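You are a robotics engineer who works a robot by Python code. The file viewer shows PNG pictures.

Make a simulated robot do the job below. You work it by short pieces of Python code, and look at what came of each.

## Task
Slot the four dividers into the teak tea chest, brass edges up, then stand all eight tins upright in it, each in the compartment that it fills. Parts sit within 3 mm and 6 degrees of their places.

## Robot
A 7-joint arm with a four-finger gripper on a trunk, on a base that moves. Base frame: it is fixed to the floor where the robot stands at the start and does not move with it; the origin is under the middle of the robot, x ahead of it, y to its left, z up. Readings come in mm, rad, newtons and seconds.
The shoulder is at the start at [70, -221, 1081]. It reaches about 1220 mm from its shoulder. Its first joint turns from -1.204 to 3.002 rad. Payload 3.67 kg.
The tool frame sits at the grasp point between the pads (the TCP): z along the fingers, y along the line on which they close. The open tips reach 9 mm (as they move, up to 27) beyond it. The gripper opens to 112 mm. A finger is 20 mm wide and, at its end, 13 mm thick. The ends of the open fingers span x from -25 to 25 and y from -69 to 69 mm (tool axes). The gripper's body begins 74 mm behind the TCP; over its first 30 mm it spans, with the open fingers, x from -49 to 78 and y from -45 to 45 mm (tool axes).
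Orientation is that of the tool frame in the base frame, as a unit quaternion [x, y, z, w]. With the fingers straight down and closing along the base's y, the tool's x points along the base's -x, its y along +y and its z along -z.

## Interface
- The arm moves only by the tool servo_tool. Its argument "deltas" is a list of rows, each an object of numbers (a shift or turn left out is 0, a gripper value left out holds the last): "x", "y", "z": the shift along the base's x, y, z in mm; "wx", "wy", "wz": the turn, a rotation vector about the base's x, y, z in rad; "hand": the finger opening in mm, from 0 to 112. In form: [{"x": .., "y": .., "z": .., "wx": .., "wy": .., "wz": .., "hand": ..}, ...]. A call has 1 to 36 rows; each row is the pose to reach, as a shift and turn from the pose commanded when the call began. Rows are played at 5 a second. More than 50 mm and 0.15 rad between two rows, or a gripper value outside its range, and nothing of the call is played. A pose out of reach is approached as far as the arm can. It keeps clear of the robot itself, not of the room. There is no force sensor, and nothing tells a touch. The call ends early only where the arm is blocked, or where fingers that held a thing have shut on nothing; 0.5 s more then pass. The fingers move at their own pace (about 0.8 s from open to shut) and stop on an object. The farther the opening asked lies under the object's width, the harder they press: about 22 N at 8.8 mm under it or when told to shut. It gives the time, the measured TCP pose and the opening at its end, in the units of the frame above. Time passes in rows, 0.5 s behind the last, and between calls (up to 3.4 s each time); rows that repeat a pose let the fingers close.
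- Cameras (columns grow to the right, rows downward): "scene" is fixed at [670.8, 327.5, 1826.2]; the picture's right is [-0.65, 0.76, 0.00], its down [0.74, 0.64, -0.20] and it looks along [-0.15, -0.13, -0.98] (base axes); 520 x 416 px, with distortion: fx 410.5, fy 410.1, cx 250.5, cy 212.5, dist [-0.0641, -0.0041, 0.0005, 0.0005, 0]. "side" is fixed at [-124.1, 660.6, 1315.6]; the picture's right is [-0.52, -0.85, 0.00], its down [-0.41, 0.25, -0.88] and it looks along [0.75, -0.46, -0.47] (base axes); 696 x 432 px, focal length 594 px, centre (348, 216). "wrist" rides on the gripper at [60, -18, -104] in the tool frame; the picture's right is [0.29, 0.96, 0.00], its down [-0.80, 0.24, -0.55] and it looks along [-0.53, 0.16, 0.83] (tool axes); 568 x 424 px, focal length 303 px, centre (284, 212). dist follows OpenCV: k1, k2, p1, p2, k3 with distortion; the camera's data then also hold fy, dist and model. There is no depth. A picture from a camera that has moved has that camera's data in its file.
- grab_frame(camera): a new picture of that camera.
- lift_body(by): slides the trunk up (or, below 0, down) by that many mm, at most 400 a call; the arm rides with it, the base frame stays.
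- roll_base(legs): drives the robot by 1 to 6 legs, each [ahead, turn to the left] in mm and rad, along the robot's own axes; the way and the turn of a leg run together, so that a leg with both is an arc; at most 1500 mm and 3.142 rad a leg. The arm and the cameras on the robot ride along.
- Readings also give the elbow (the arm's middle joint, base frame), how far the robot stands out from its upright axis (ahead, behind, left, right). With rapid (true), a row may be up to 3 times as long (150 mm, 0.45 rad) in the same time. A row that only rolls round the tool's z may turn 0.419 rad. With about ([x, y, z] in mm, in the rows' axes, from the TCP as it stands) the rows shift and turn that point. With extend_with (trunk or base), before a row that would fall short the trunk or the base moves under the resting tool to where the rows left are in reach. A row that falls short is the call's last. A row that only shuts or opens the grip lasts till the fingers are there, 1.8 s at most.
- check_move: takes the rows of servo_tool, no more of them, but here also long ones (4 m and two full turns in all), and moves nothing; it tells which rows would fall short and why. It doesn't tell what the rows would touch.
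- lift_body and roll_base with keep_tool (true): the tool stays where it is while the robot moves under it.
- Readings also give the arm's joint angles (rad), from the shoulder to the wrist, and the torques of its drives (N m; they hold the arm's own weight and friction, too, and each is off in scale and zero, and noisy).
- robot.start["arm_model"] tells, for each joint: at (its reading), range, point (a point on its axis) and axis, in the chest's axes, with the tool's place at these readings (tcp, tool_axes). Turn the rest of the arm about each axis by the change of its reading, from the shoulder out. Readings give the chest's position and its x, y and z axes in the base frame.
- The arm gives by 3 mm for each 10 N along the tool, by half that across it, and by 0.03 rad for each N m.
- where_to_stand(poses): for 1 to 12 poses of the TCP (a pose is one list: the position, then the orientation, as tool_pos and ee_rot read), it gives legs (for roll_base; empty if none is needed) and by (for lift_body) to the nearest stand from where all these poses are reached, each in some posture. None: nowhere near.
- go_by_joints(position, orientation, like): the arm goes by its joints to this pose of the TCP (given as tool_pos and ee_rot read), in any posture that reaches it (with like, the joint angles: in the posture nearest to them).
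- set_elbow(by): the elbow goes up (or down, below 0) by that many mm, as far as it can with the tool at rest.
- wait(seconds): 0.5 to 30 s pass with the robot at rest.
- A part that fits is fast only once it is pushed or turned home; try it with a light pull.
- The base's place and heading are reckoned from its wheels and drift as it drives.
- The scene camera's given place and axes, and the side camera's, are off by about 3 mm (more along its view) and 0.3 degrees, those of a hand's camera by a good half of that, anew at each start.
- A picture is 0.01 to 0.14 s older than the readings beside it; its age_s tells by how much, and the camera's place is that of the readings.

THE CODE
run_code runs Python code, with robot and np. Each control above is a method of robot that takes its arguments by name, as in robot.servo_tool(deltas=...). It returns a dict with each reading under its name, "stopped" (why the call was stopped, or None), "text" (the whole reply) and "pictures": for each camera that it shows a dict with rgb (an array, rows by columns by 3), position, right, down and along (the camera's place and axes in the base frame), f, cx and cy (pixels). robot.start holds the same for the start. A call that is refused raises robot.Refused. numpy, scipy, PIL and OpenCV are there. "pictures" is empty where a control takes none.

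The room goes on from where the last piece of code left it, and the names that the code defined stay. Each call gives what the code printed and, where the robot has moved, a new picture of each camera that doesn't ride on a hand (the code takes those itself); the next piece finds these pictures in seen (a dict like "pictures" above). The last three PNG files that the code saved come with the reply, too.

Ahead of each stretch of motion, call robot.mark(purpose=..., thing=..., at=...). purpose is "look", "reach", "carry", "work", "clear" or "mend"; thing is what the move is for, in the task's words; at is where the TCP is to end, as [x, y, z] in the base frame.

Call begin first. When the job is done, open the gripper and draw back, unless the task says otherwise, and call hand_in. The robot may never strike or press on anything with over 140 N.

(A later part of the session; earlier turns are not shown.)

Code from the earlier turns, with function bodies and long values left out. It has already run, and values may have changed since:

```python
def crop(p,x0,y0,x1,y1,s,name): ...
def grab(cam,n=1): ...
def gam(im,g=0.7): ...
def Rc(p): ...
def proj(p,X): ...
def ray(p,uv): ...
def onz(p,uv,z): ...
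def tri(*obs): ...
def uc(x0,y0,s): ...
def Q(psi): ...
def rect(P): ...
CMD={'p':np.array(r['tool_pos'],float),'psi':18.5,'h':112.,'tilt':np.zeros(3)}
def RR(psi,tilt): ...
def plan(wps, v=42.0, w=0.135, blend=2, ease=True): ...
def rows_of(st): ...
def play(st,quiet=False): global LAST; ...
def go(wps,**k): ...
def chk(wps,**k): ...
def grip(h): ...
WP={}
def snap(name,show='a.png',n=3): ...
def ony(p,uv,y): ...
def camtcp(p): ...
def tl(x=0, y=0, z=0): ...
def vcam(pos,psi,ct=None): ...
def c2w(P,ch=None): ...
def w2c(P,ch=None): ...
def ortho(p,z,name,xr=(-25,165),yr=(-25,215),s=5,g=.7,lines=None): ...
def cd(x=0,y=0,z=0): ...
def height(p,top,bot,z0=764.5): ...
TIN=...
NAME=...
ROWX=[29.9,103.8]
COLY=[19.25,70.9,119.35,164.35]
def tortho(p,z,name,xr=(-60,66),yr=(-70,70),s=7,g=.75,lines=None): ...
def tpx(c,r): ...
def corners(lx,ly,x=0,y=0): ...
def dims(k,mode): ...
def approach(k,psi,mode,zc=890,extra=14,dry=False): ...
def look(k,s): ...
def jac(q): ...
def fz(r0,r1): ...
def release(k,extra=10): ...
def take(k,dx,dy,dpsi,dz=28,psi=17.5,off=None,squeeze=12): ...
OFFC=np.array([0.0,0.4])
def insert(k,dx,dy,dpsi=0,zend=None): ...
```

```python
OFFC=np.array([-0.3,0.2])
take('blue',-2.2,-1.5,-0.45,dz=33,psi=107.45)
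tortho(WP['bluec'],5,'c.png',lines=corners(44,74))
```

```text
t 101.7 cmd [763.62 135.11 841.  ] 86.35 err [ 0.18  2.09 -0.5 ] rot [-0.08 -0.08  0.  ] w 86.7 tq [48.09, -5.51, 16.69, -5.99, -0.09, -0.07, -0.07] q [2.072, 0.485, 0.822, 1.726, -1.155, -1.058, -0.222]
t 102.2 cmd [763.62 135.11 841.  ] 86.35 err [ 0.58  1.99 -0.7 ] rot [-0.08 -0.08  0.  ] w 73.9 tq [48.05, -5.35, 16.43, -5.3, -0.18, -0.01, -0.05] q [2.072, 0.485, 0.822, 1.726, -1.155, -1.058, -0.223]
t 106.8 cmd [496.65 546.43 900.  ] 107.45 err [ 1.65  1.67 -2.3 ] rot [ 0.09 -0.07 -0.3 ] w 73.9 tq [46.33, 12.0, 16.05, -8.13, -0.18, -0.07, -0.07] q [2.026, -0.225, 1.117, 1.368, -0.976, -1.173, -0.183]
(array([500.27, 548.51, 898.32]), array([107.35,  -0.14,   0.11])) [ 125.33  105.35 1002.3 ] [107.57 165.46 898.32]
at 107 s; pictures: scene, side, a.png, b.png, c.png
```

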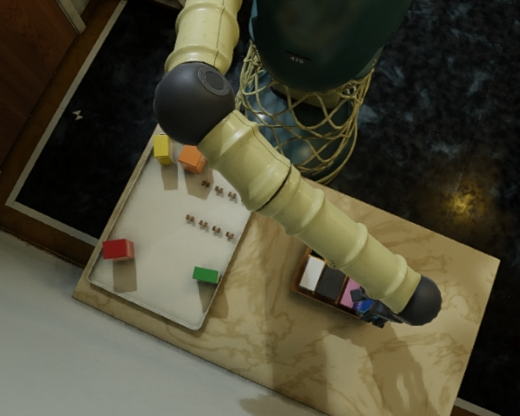

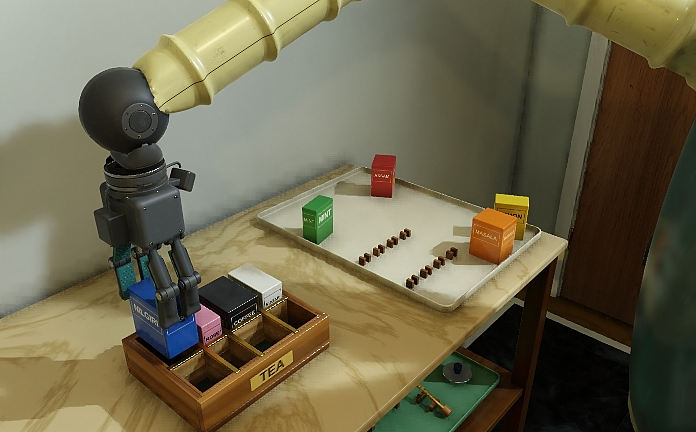

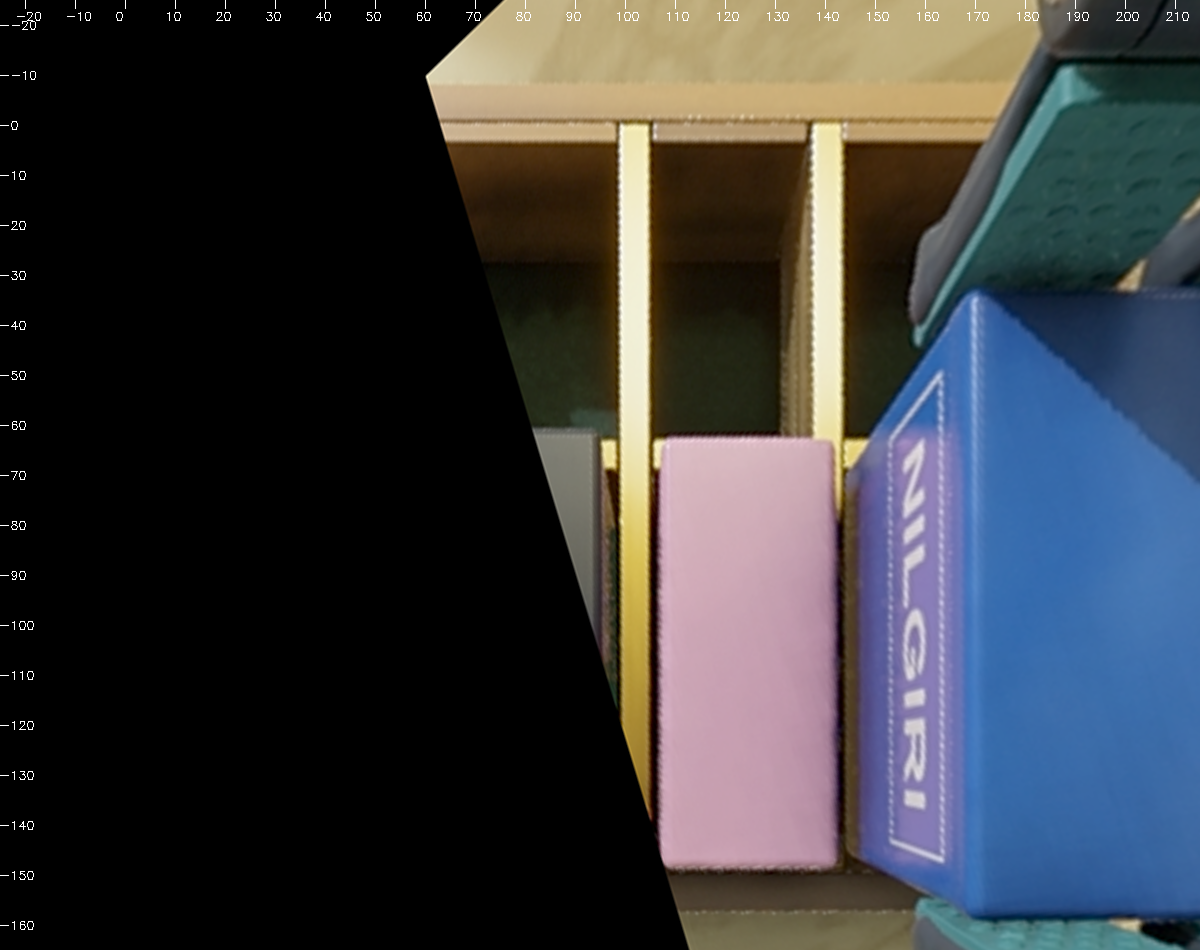

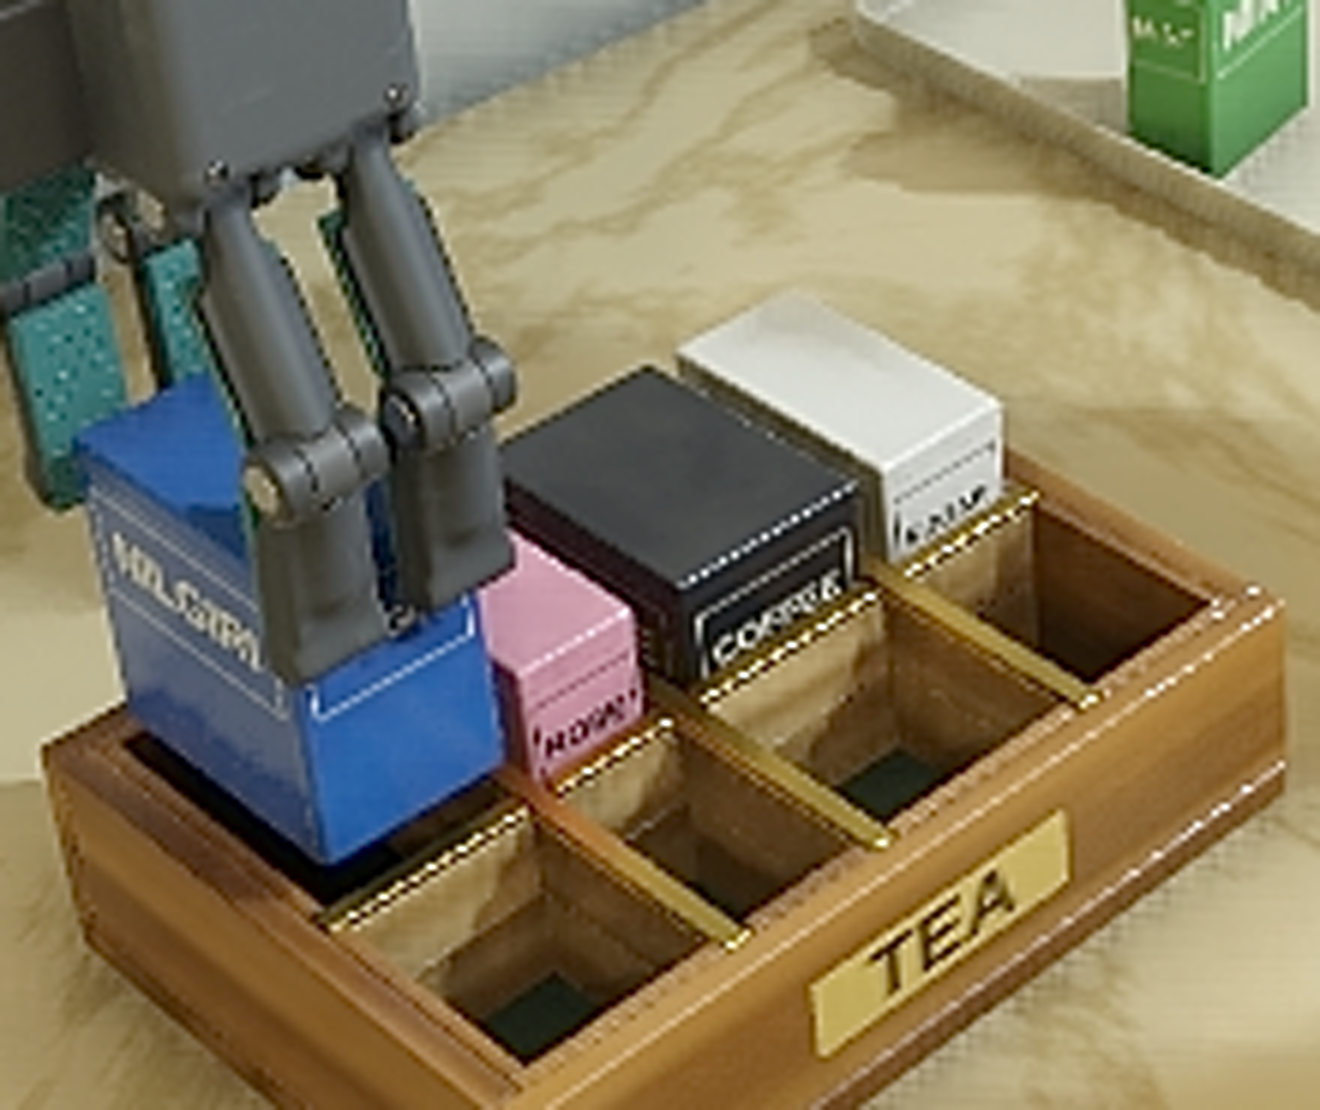

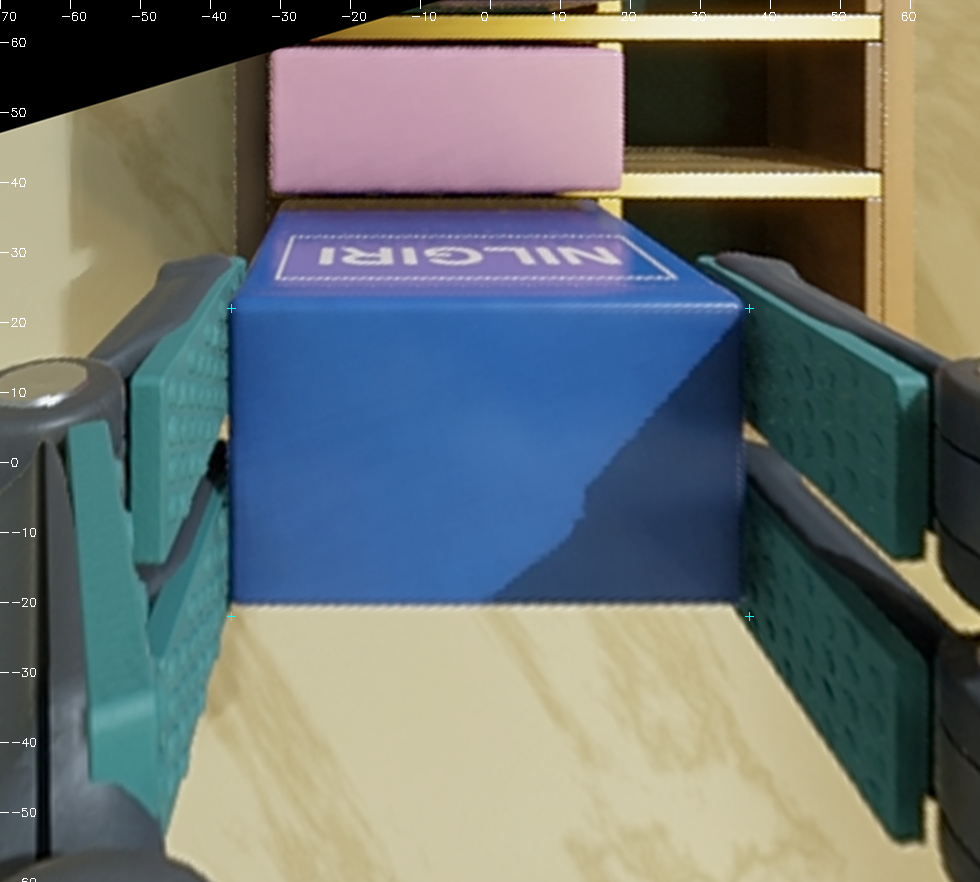

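```python
insert('blue',-0.8,2.2,0.0)
```

```text
t 108.1 cmd [495.23 548.29 886.  ] 107.45 err [ 0.57  1.01 -1.2 ] rot [ 0.18 -0.14 -0.3 ] w 73.9 tq [45.32, 11.57, 15.84, -8.23, -0.17, -0.08, -0.16] q [2.018, -0.236, 1.103, 1.37, -0.981, -1.154, -0.178]
Fz 0.8
t 109.3 cmd [495.23 548.29 845.3 ] 107.45 err [1.27 1.91 0.9 ] rot [ 0.02 -0.16 -0.3 ] w 73.9 tq [43.27, 9.32, 13.77, -7.28, -0.36, 0.12, -0.09] q [1.977, -0.25, 1.072, 1.372, -1.009, -1.115, -0.166]
Fz 5.6 cmd in chest [-1.1  2.4]
(array([496.86, 549.94, 846.91]), array([107.13,  -0.07,   0.16])) [122.35 107.54 950.8 ] [104.74 167.84 846.91]
at 109 s; pictures: scene, side, b.png, a.png
```

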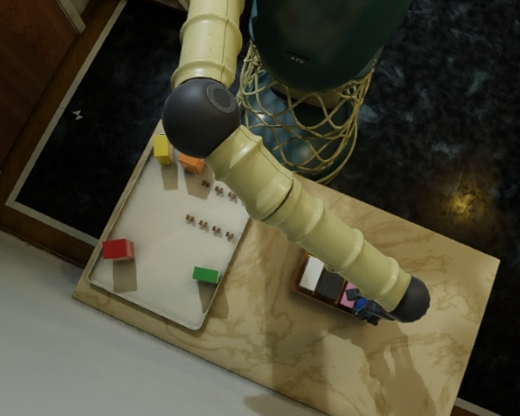

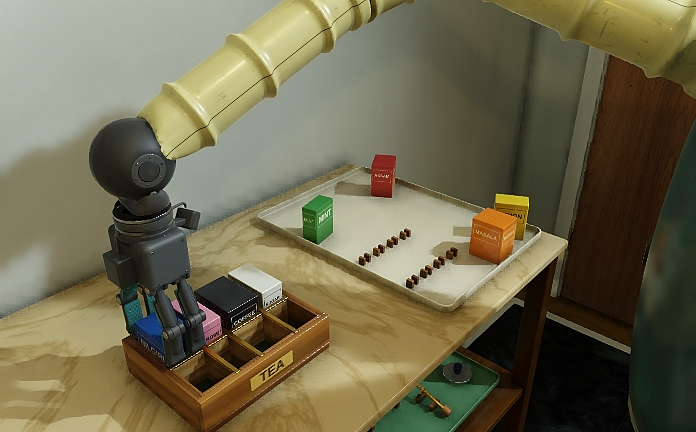

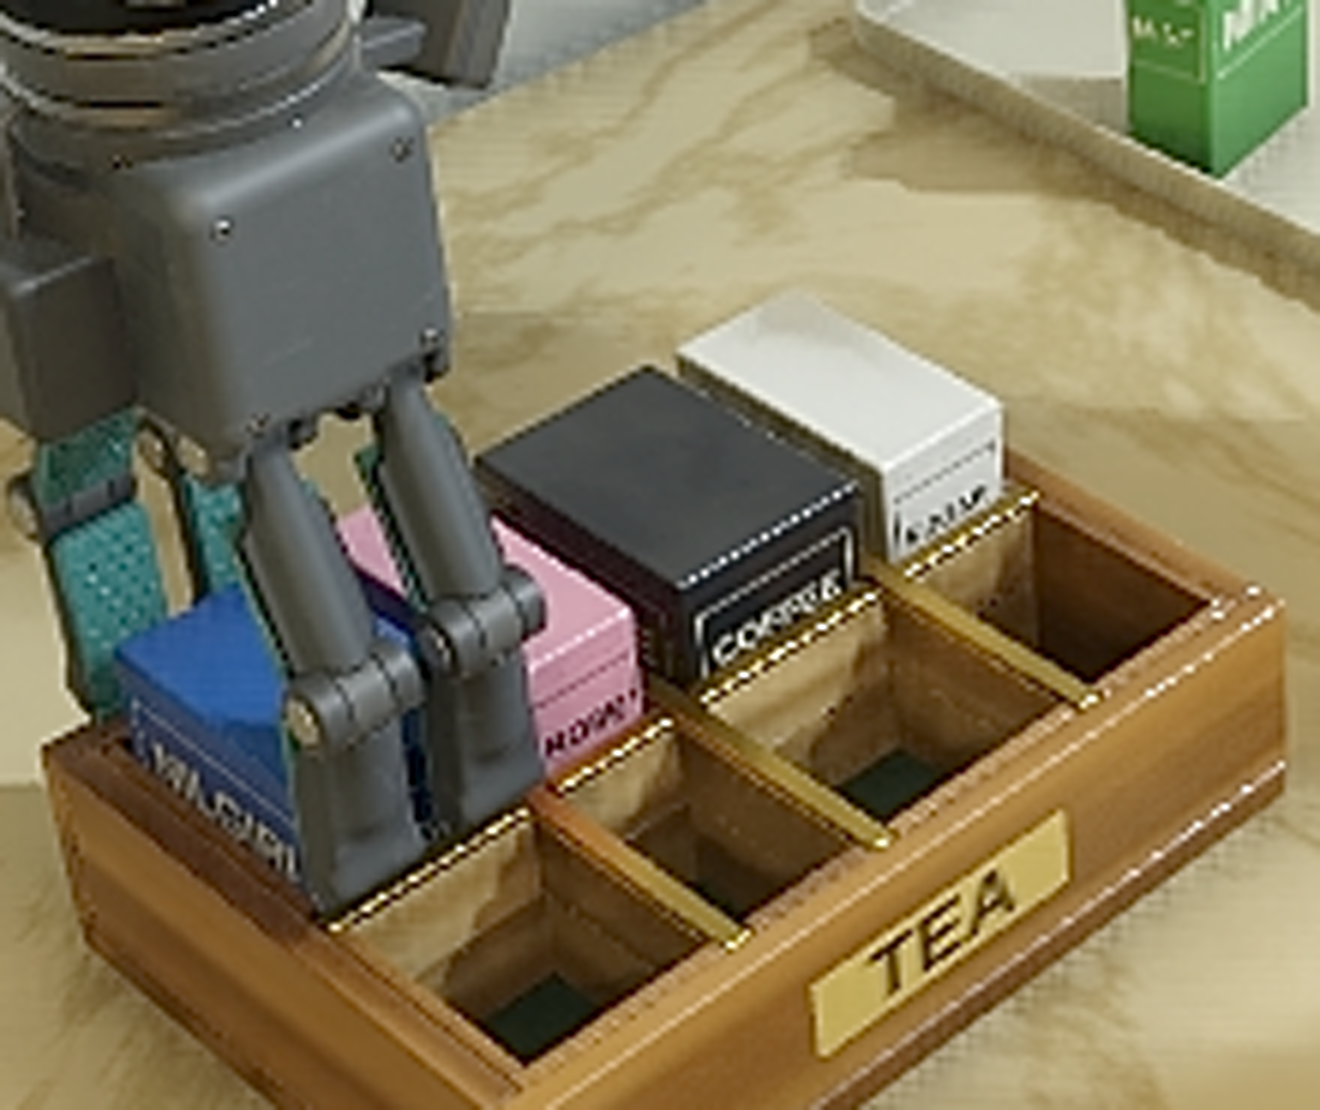

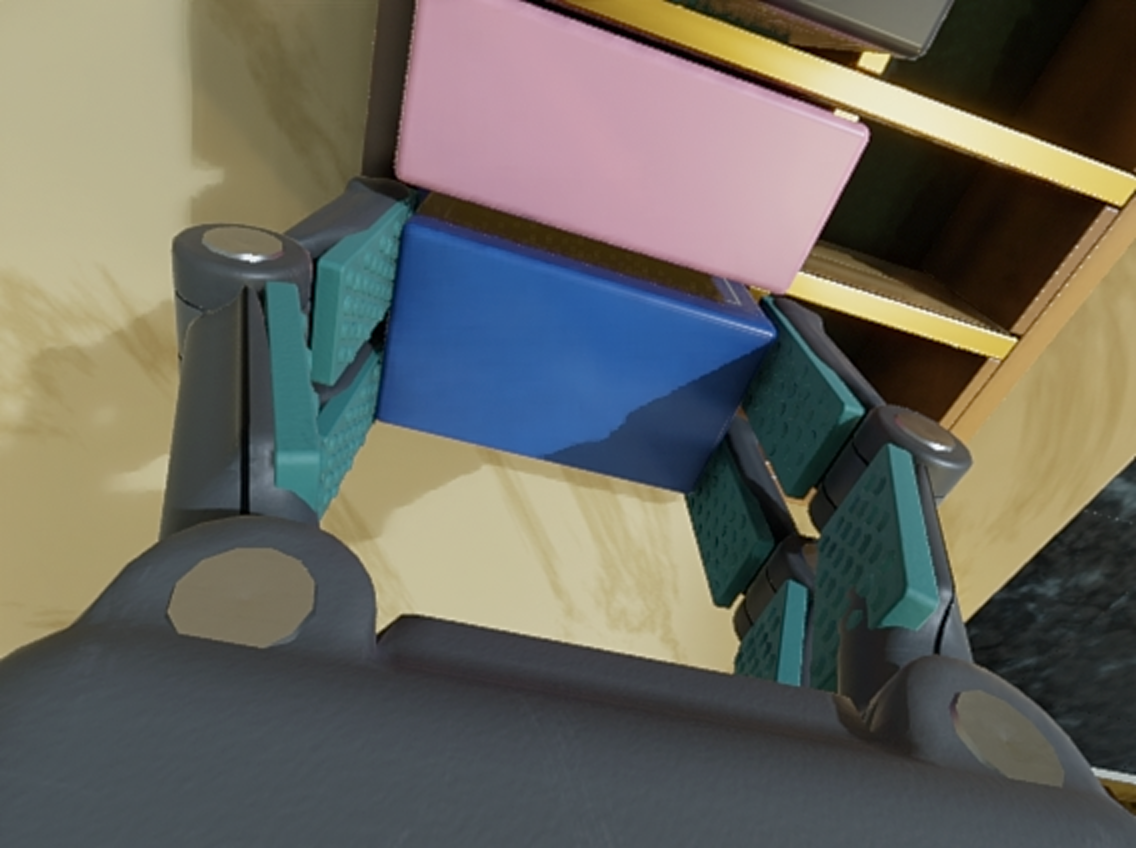

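```python
release('blue')
t=approach('orange',17.6,'N',dry=True); print(t)
if 'every row' in t: approach('orange',17.6,'N',extra=12,zc=895)
```

```text
t 109.9 cmd [495.23 548.29 845.3 ] 107.45 err [ 1.77  1.11 -0.6 ] rot [ 0.09 -0.07 -0.2 ] w 83.5 tq [45.64, 10.61, 15.95, -7.46, -0.19, -0.05, -0.09] q [1.976, -0.251, 1.068, 1.37, -1.009, -1.115, -0.166]
every row is in reach
t 114.0 cmd [501. -16. 874.] 17.6 err [ 1.1  2.2 -3.8] rot [ 0.13 -0.1   0.01] w 63.5 tq [29.46, -9.61, 8.08, -4.29, -0.2, -0.09, -0.07] q [2.637, 0.398, 0.349, 2.463, -1.108, -0.572, 1.192]
(array([501.56, -14.65, 872.96]), array([17.65, -0.13,  0.06]))
at 114 s; pictures: scene, side, a.png, b.png
```

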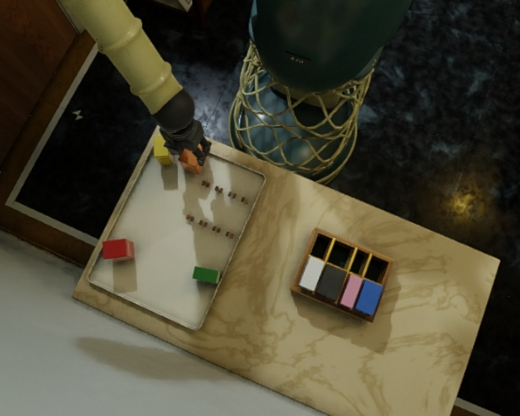

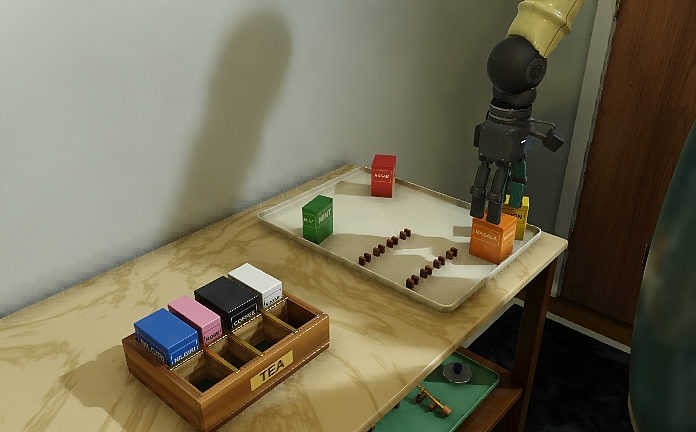

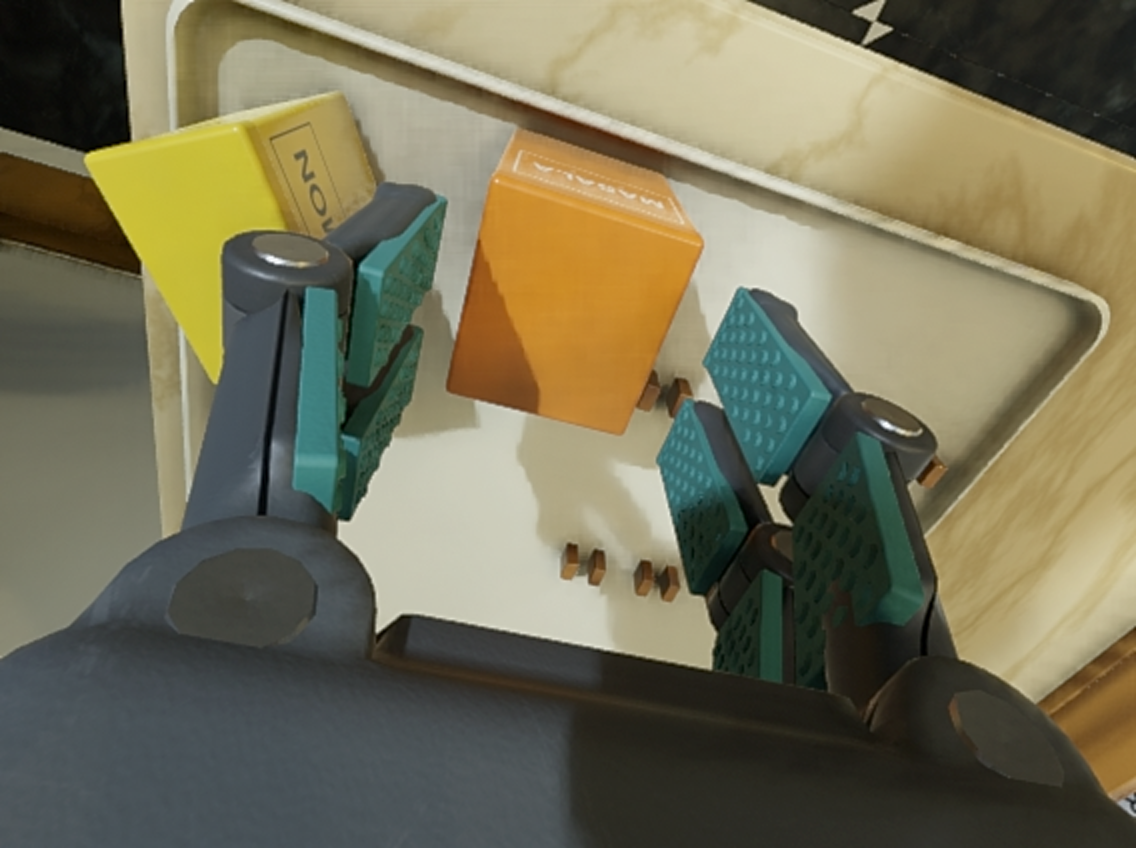

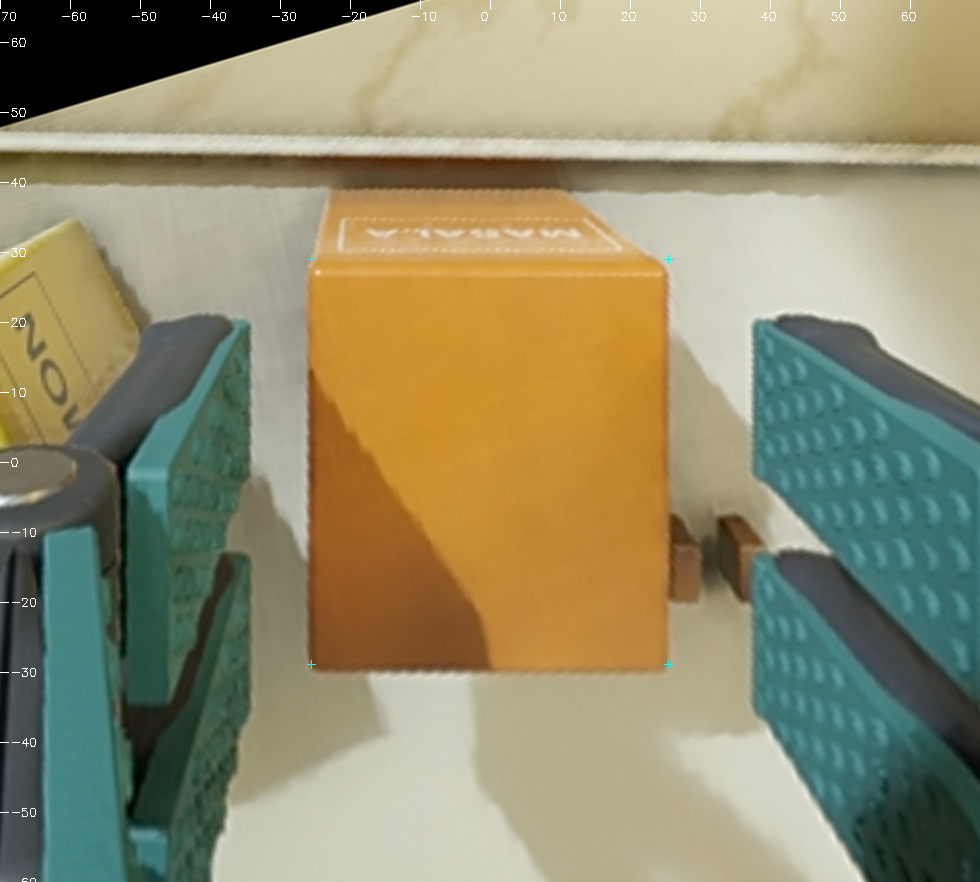

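```python
Y1=[onz(WP['blacka'],np.array(q)/2,835.5) for q in [(888,323),(850,180)]]; Y2=[onz(WP['orangea'],np.array(q)/2,835.5) for q in [(84,156),(243,121),(217,383)]]
print(Y1,Y2,Q(17.6).inv().apply(Y1[0]-camtcp(WP['orangea'])[0]))
OFFC=np.array([0.2,0.5])
take('orange',-0.4,0.1,-0.1,dz=29,psi=17.55)
tortho(WP['orangec'],8,'c.png',lines=corners(58,51))
```

```text
[array([543.69, -56.02, 835.5 ]), array([572.64, -81.7 , 835.5 ])] [array([ 529.22, -122.62,  835.5 ]), array([502.98, -96.4 , 835.5 ]), array([569.91, -81.94, 835.5 ])] [-27.64 -52.17  37.46]
t 115.0 cmd [501.35 -15.78 845.  ] 17.5 err [ 1.05  2.08 -1.1 ] rot [ 0.21  0.15 -0.14] w 63.5 tq [29.73, -7.98, 7.16, -3.85, -0.21, -0.08, -0.07] q [2.583, 0.354, 0.318, 2.461, -1.182, -0.499, 1.257]
t 115.8 cmd [501.35 -15.78 845.  ] 17.5 err [ 1.45  1.88 -1.3 ] rot [ 0.21  0.15 -0.14] w 50.9 tq [30.36, -8.19, 7.3, -3.18, -0.1, -0.23, -0.13] q [2.583, 0.354, 0.318, 2.459, -1.183, -0.499, 1.257]
t 120.1 cmd [454.27 435.66 904.  ] 17.55 err [1.33 3.84 0.  ] rot [ 0.21  0.15 -0.19] w 50.9 tq [38.76, 17.41, 10.03, -10.0, -0.22, -0.1, -0.08] q [2.367, -0.218, 0.883, 1.733, -0.637, -0.836, 1.286]
(array([455.81, 438.62, 903.42]), array([17.35, -0.01,  0.19])) [ -27.65   55.38 1007.3 ] [ 32.45  73.76 903.42]
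at 120 s; pictures: scene, side, a.png, b.png, c.png
```

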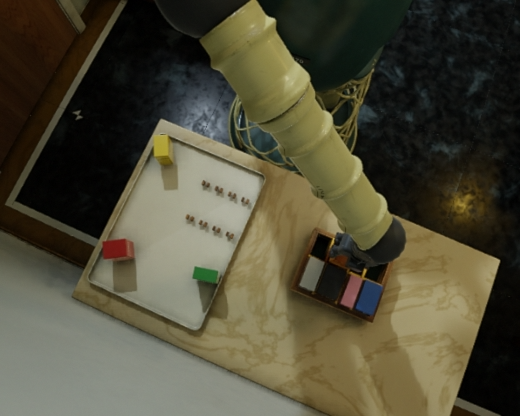

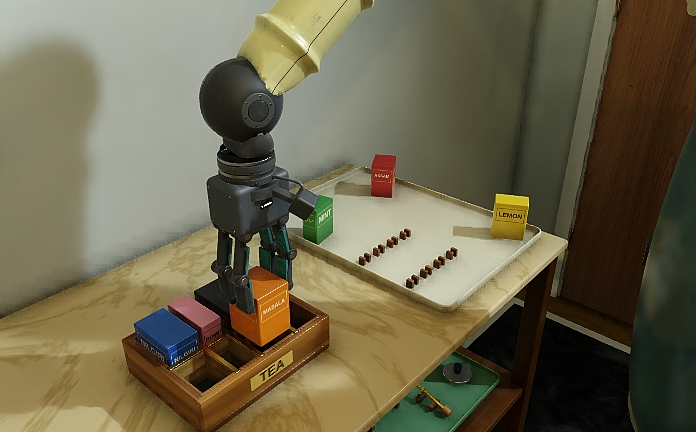

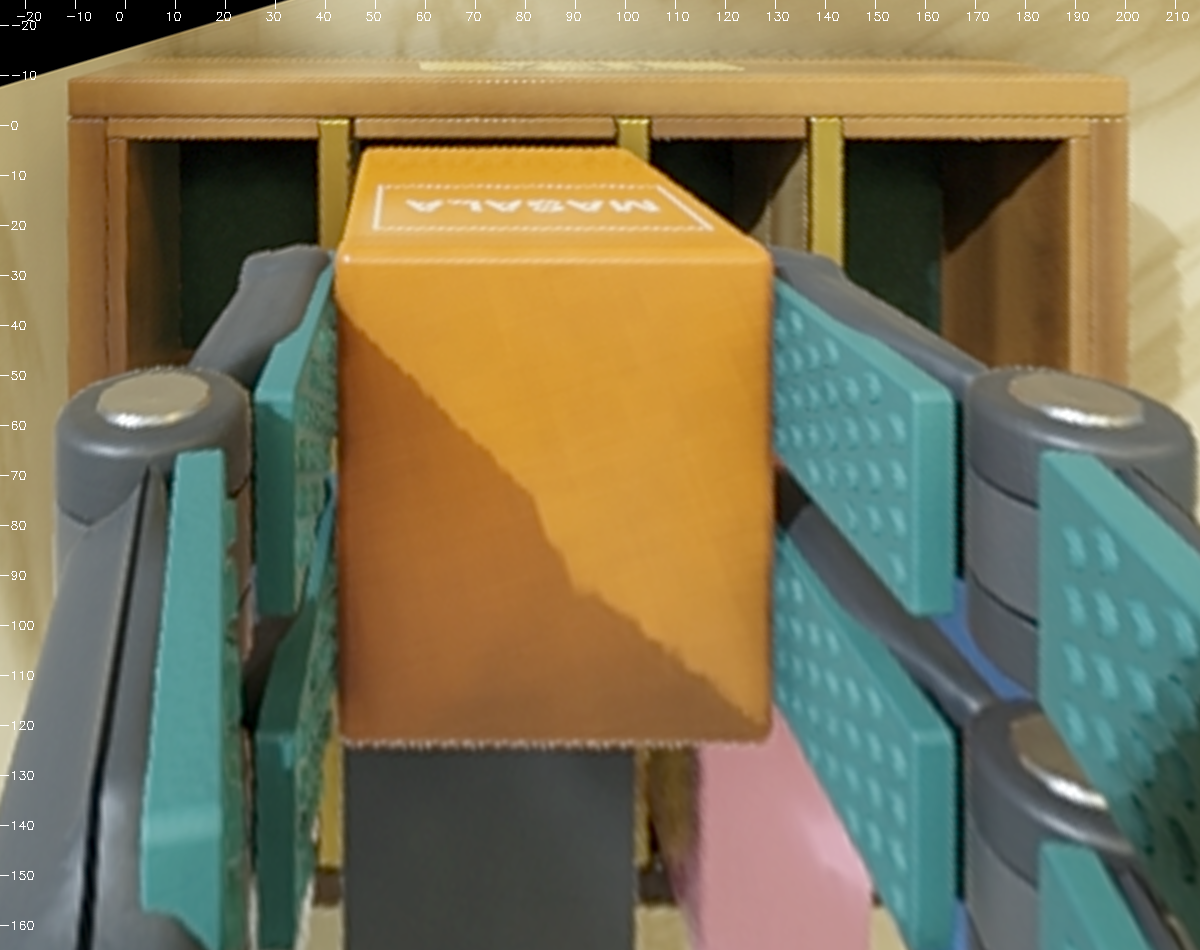

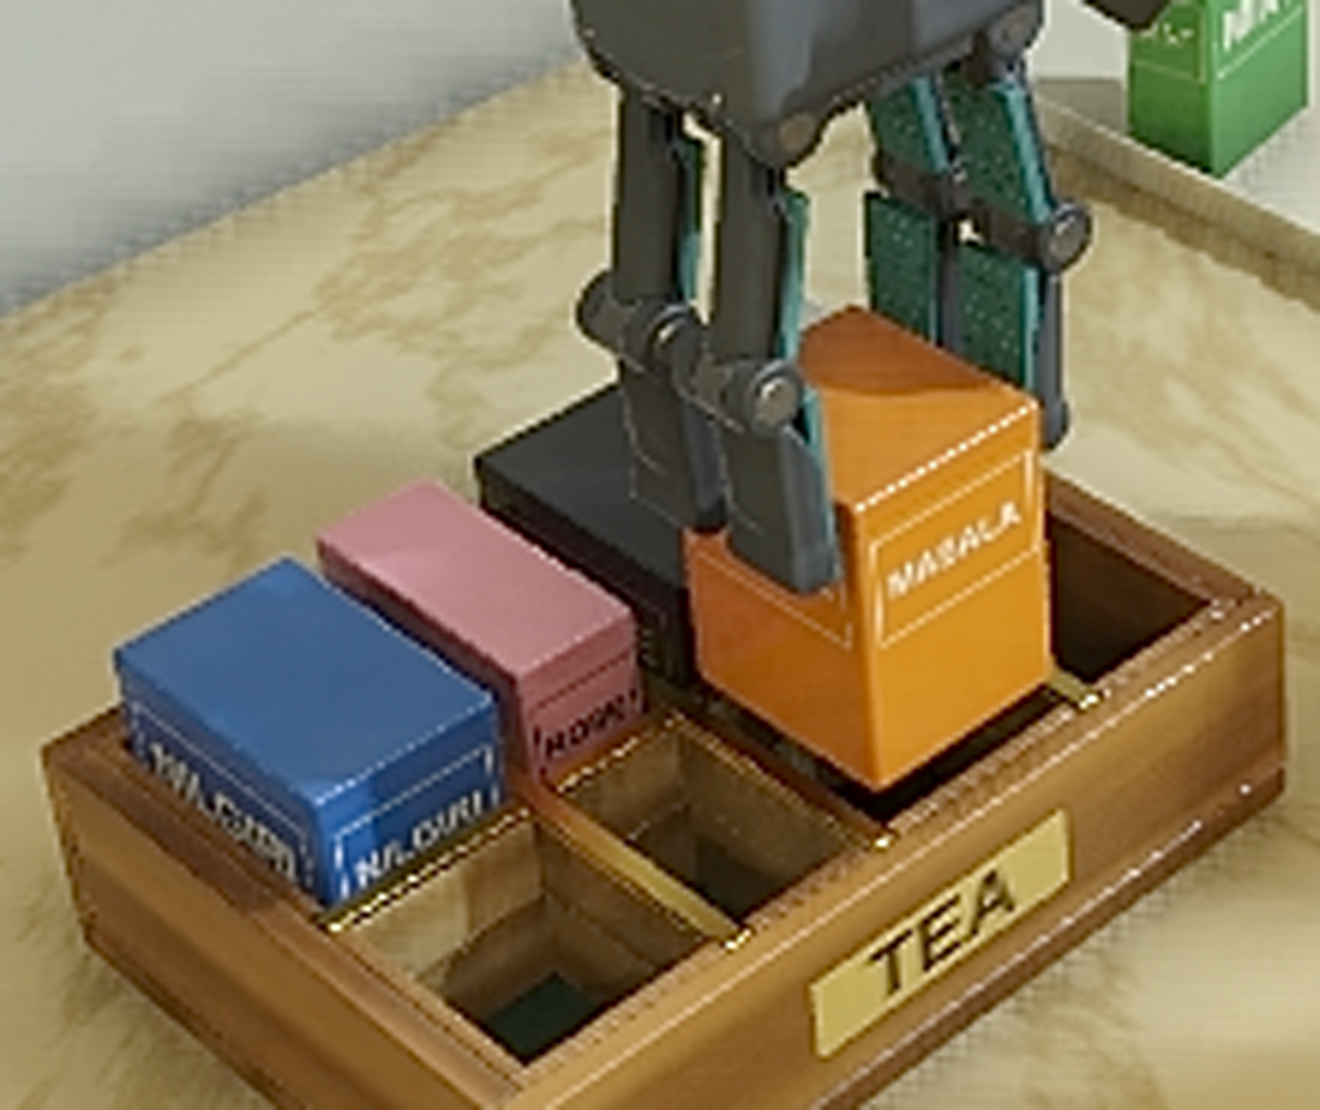

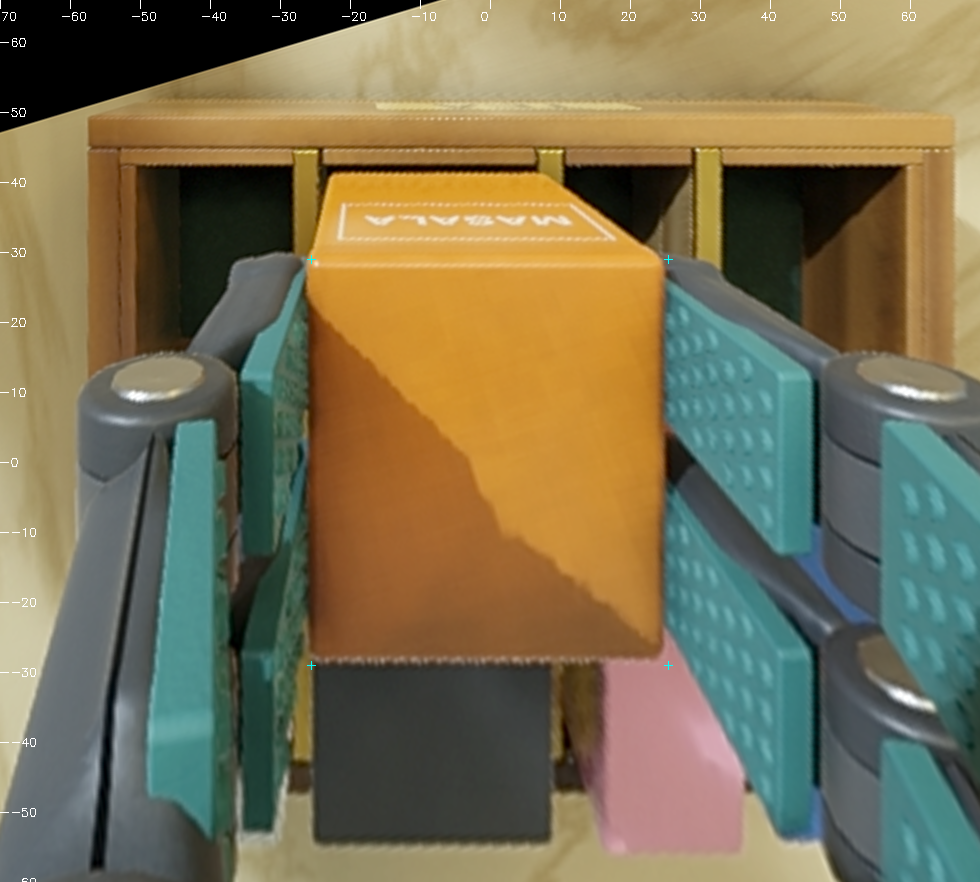

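```python
insert('orange',0.5,-1.3,-0.15)
```

```text
t 121.6 cmd [455.14 434.57 890.  ] 17.4 err [ 1.96  1.43 -1.  ] rot [ 0.21  0.15 -0.04] w 50.9 tq [38.03, 16.85, 9.63, -10.09, -0.17, -0.03, -0.11] q [2.358, -0.229, 0.867, 1.738, -0.642, -0.813, 1.29]
Fz 0.9
t 122.7 cmd [455.14 434.57 849.3 ] 17.4 err [ 0.26  3.13 -0.7 ] rot [ 0.23  0.03 -0.04] w 50.9 tq [36.97, 15.4, 8.84, -7.69, -0.04, -0.41, -0.05] q [2.318, -0.26, 0.833, 1.742, -0.668, -0.756, 1.309]
Fz 5.8 cmd in chest [ 0.7 -0.8]
(array([455.34, 435.97, 849.22]), array([17.33, -0.12,  0.17])) [-29.09  53.11 953.  ] [ 31.21  71.37 849.22]
at 123 s; pictures: scene, side, b.png, a.png
```

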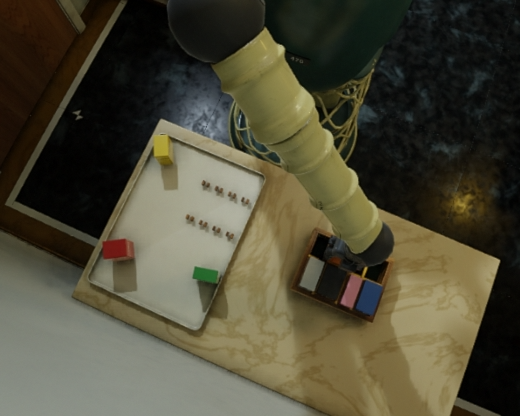

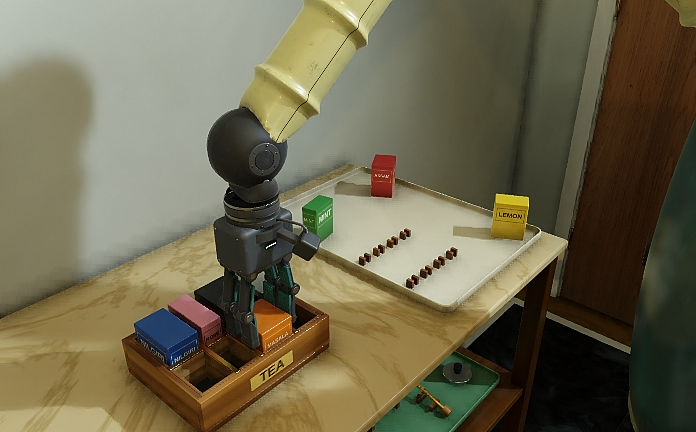

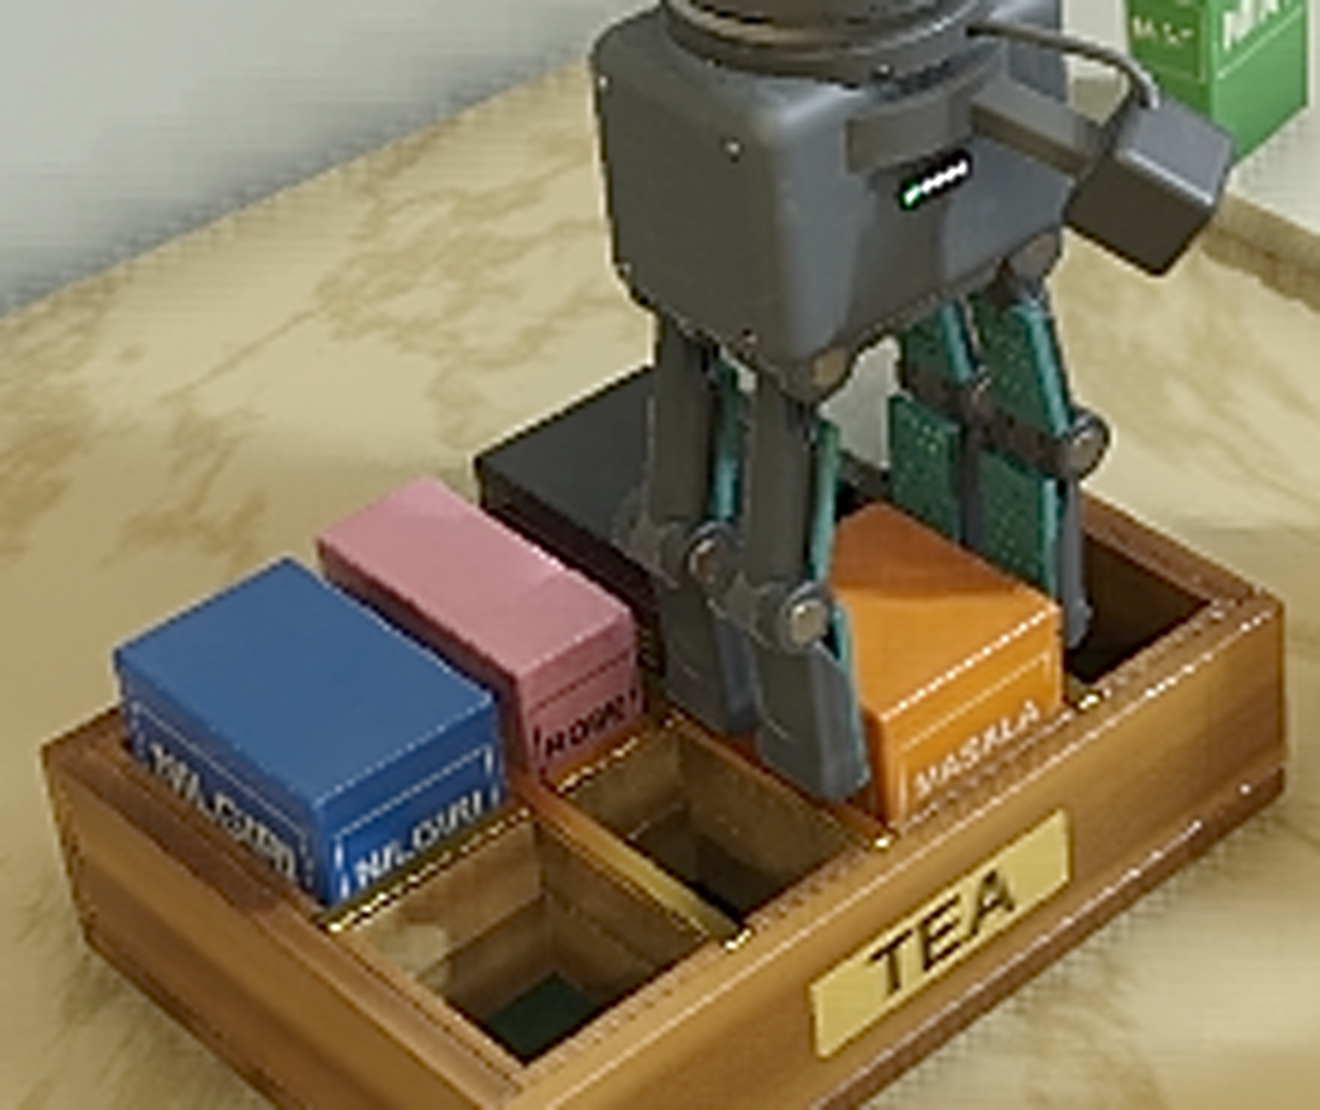

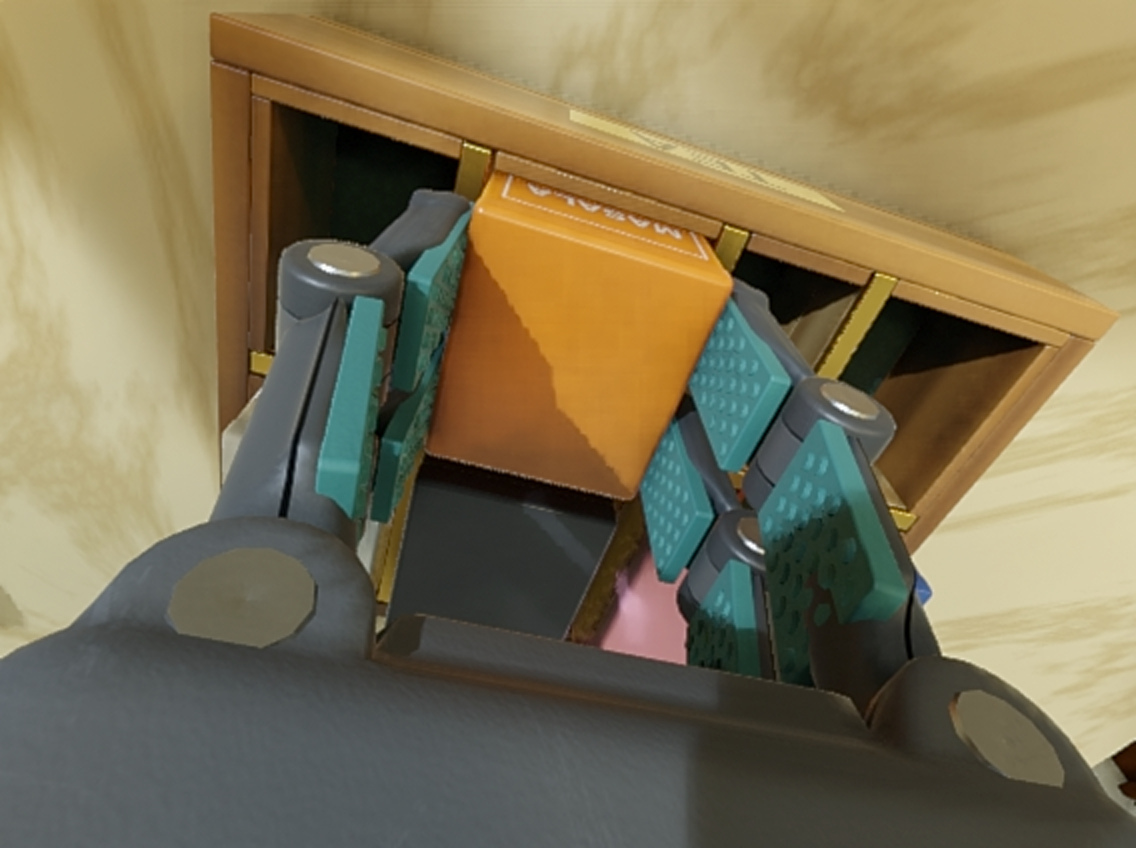

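```python
release('orange')
t=approach('red',-41.8,'N',dry=True); print(t)
if 'every row' in t: approach('red',-41.8,'N',extra=13,zc=895)
```

```text
t 123.3 cmd [455.14 434.57 849.3 ] 17.4 err [ 1.16  1.63 -0.6 ] rot [ 0.21  0.15 -0.04] w 60.2 tq [38.72, 17.12, 9.57, -9.17, -0.08, -0.12, -0.14] q [2.314, -0.26, 0.831, 1.74, -0.668, -0.756, 1.307]
every row is in reach
t 127.3 cmd [803.5   3.6 874. ] -41.8 err [2.  1.3 0.6] rot [ 0.    0.   -0.29] w 57.9 tq [44.04, -8.97, 8.43, -9.71, -0.22, -0.05, -0.06] q [2.395, 0.321, 0.244, 1.758, -0.595, -0.766, 1.478]
(array([805.5 ,   4.33, 874.05]), array([-42.06,   0.06,  -0.02]))
at 127 s; pictures: scene, side, a.png, b.png
```

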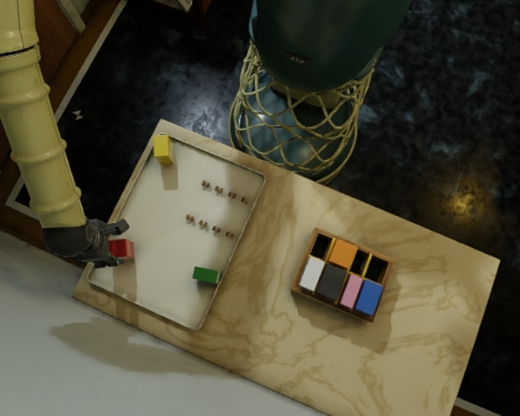

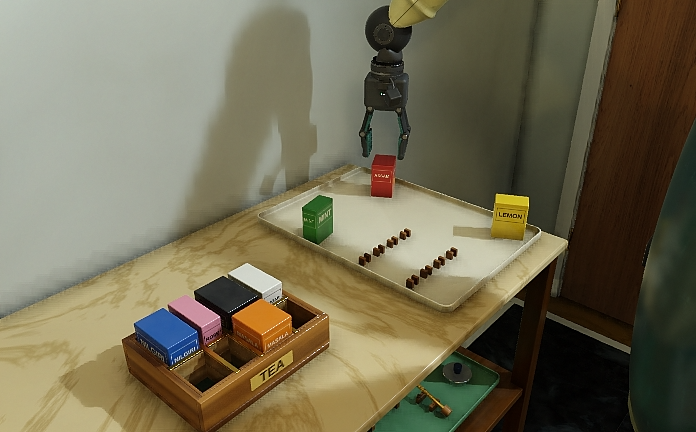

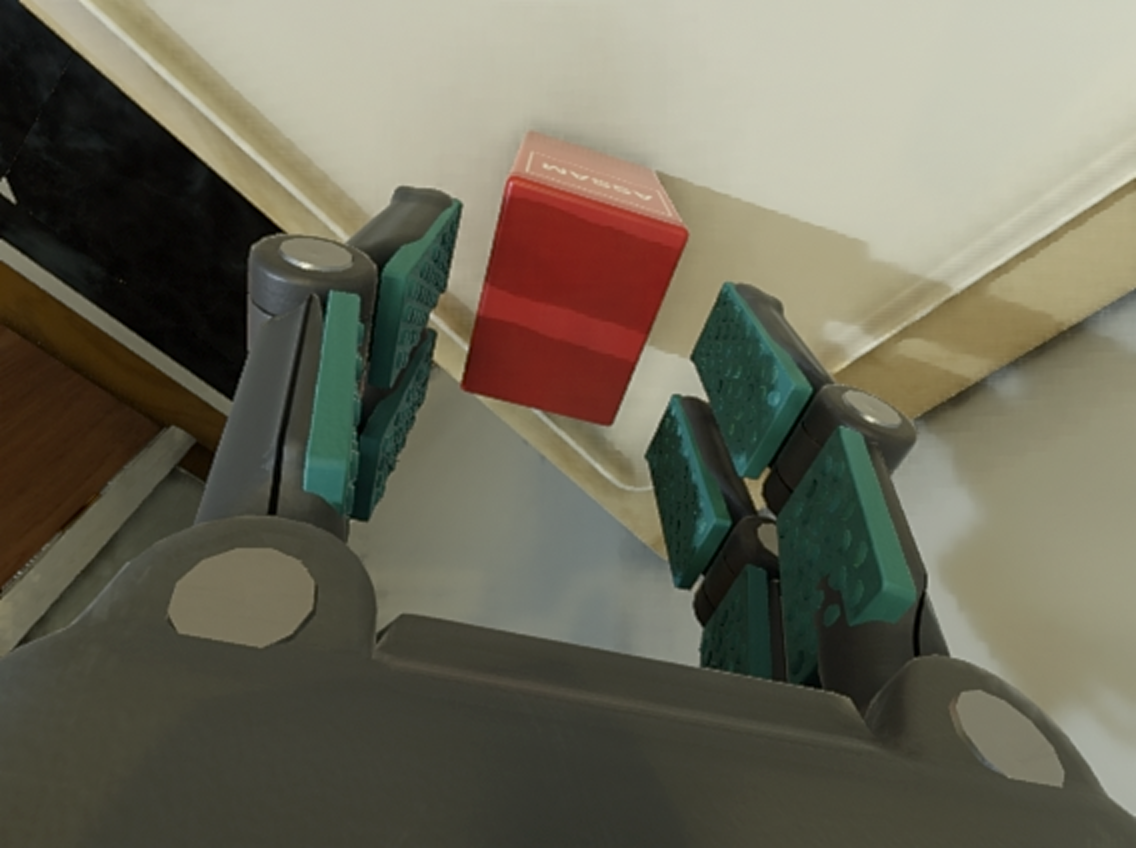

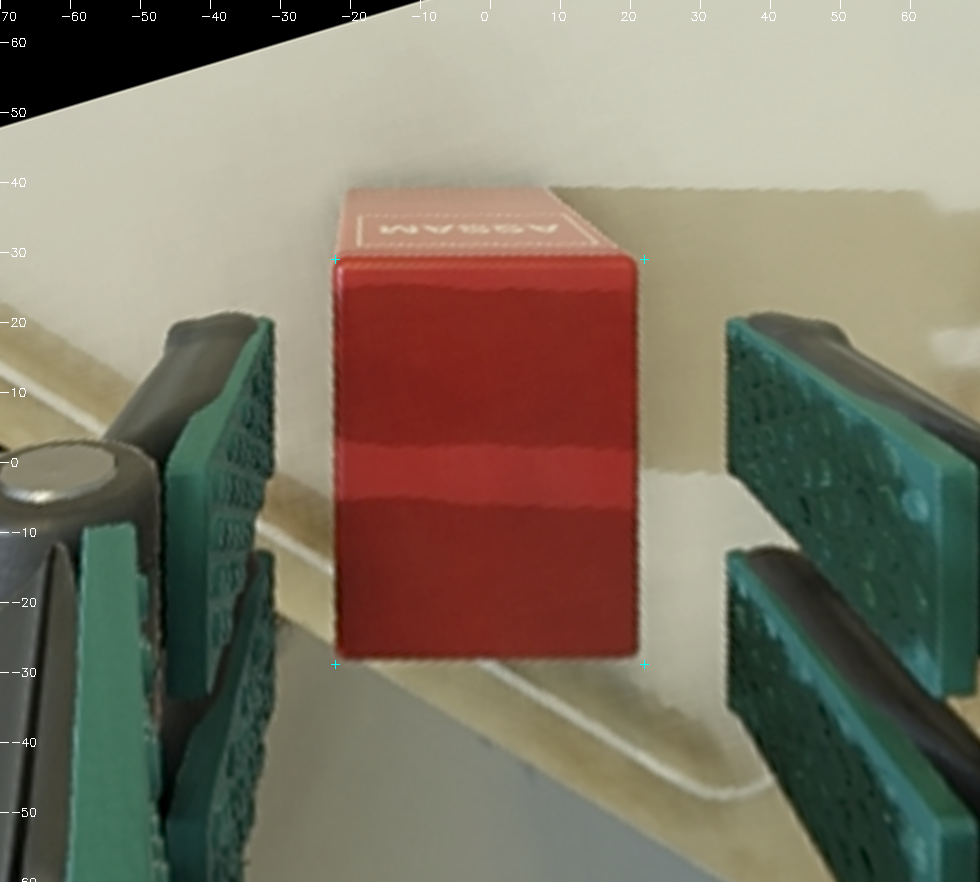

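```python
OFFC=np.array([0.2,0.2])
t=c2w([30,164.5,904])
s=chk([dict(z=845),dict(z=953),dict(p=[t[0],t[1],953],psi=17.5),dict(p=t),dict(z=849)]); print(s)
if 'every row' in s:
    take('red',0.4,-0.1,0.15,dz=29.5,psi=17.5)
    tortho(WP['redc'],9,'c.png',lines=corners(58,44))
```

```text
every row is in reach
t 128.3 cmd [803.14   3.79 844.5 ] -41.65 err [ 0.56  1.31 -0.8 ] rot [ 0.11 -0.04 -0.29] w 57.9 tq [45.32, -8.78, 8.85, -9.17, -0.17, -0.05, -0.1] q [2.353, 0.316, 0.241, 1.759, -0.618, -0.721, 1.497]
t 128.8 cmd [803.14   3.79 844.5 ] -41.65 err [-0.44  2.21 -1.1 ] rot [ 0.11 -0.04 -0.29] w 44.0 tq [44.32, -7.85, 8.0, -8.9, -0.24, -0.27, -0.15] q [2.353, 0.316, 0.243, 1.758, -0.618, -0.723, 1.496]
t 134.1 cmd [426.57 524.6  903.5 ] 17.5 err [ 1.73  2.4  -1.9 ] rot [ 0.    0.   -0.25] w 44.0 tq [40.01, 18.54, 12.16, -11.02, -0.01, -0.12, -0.15] q [2.253, -0.311, 0.986, 1.529, -0.712, -0.972, 1.372]
(array([429.34, 525.72, 902.99]), array([17.28, -0.05,  0.06])) [ -27.05  146.74 1006.9 ] [ 33.08 164.8  902.99]
at 134 s; pictures: scene, side, a.png, b.png, c.png
```

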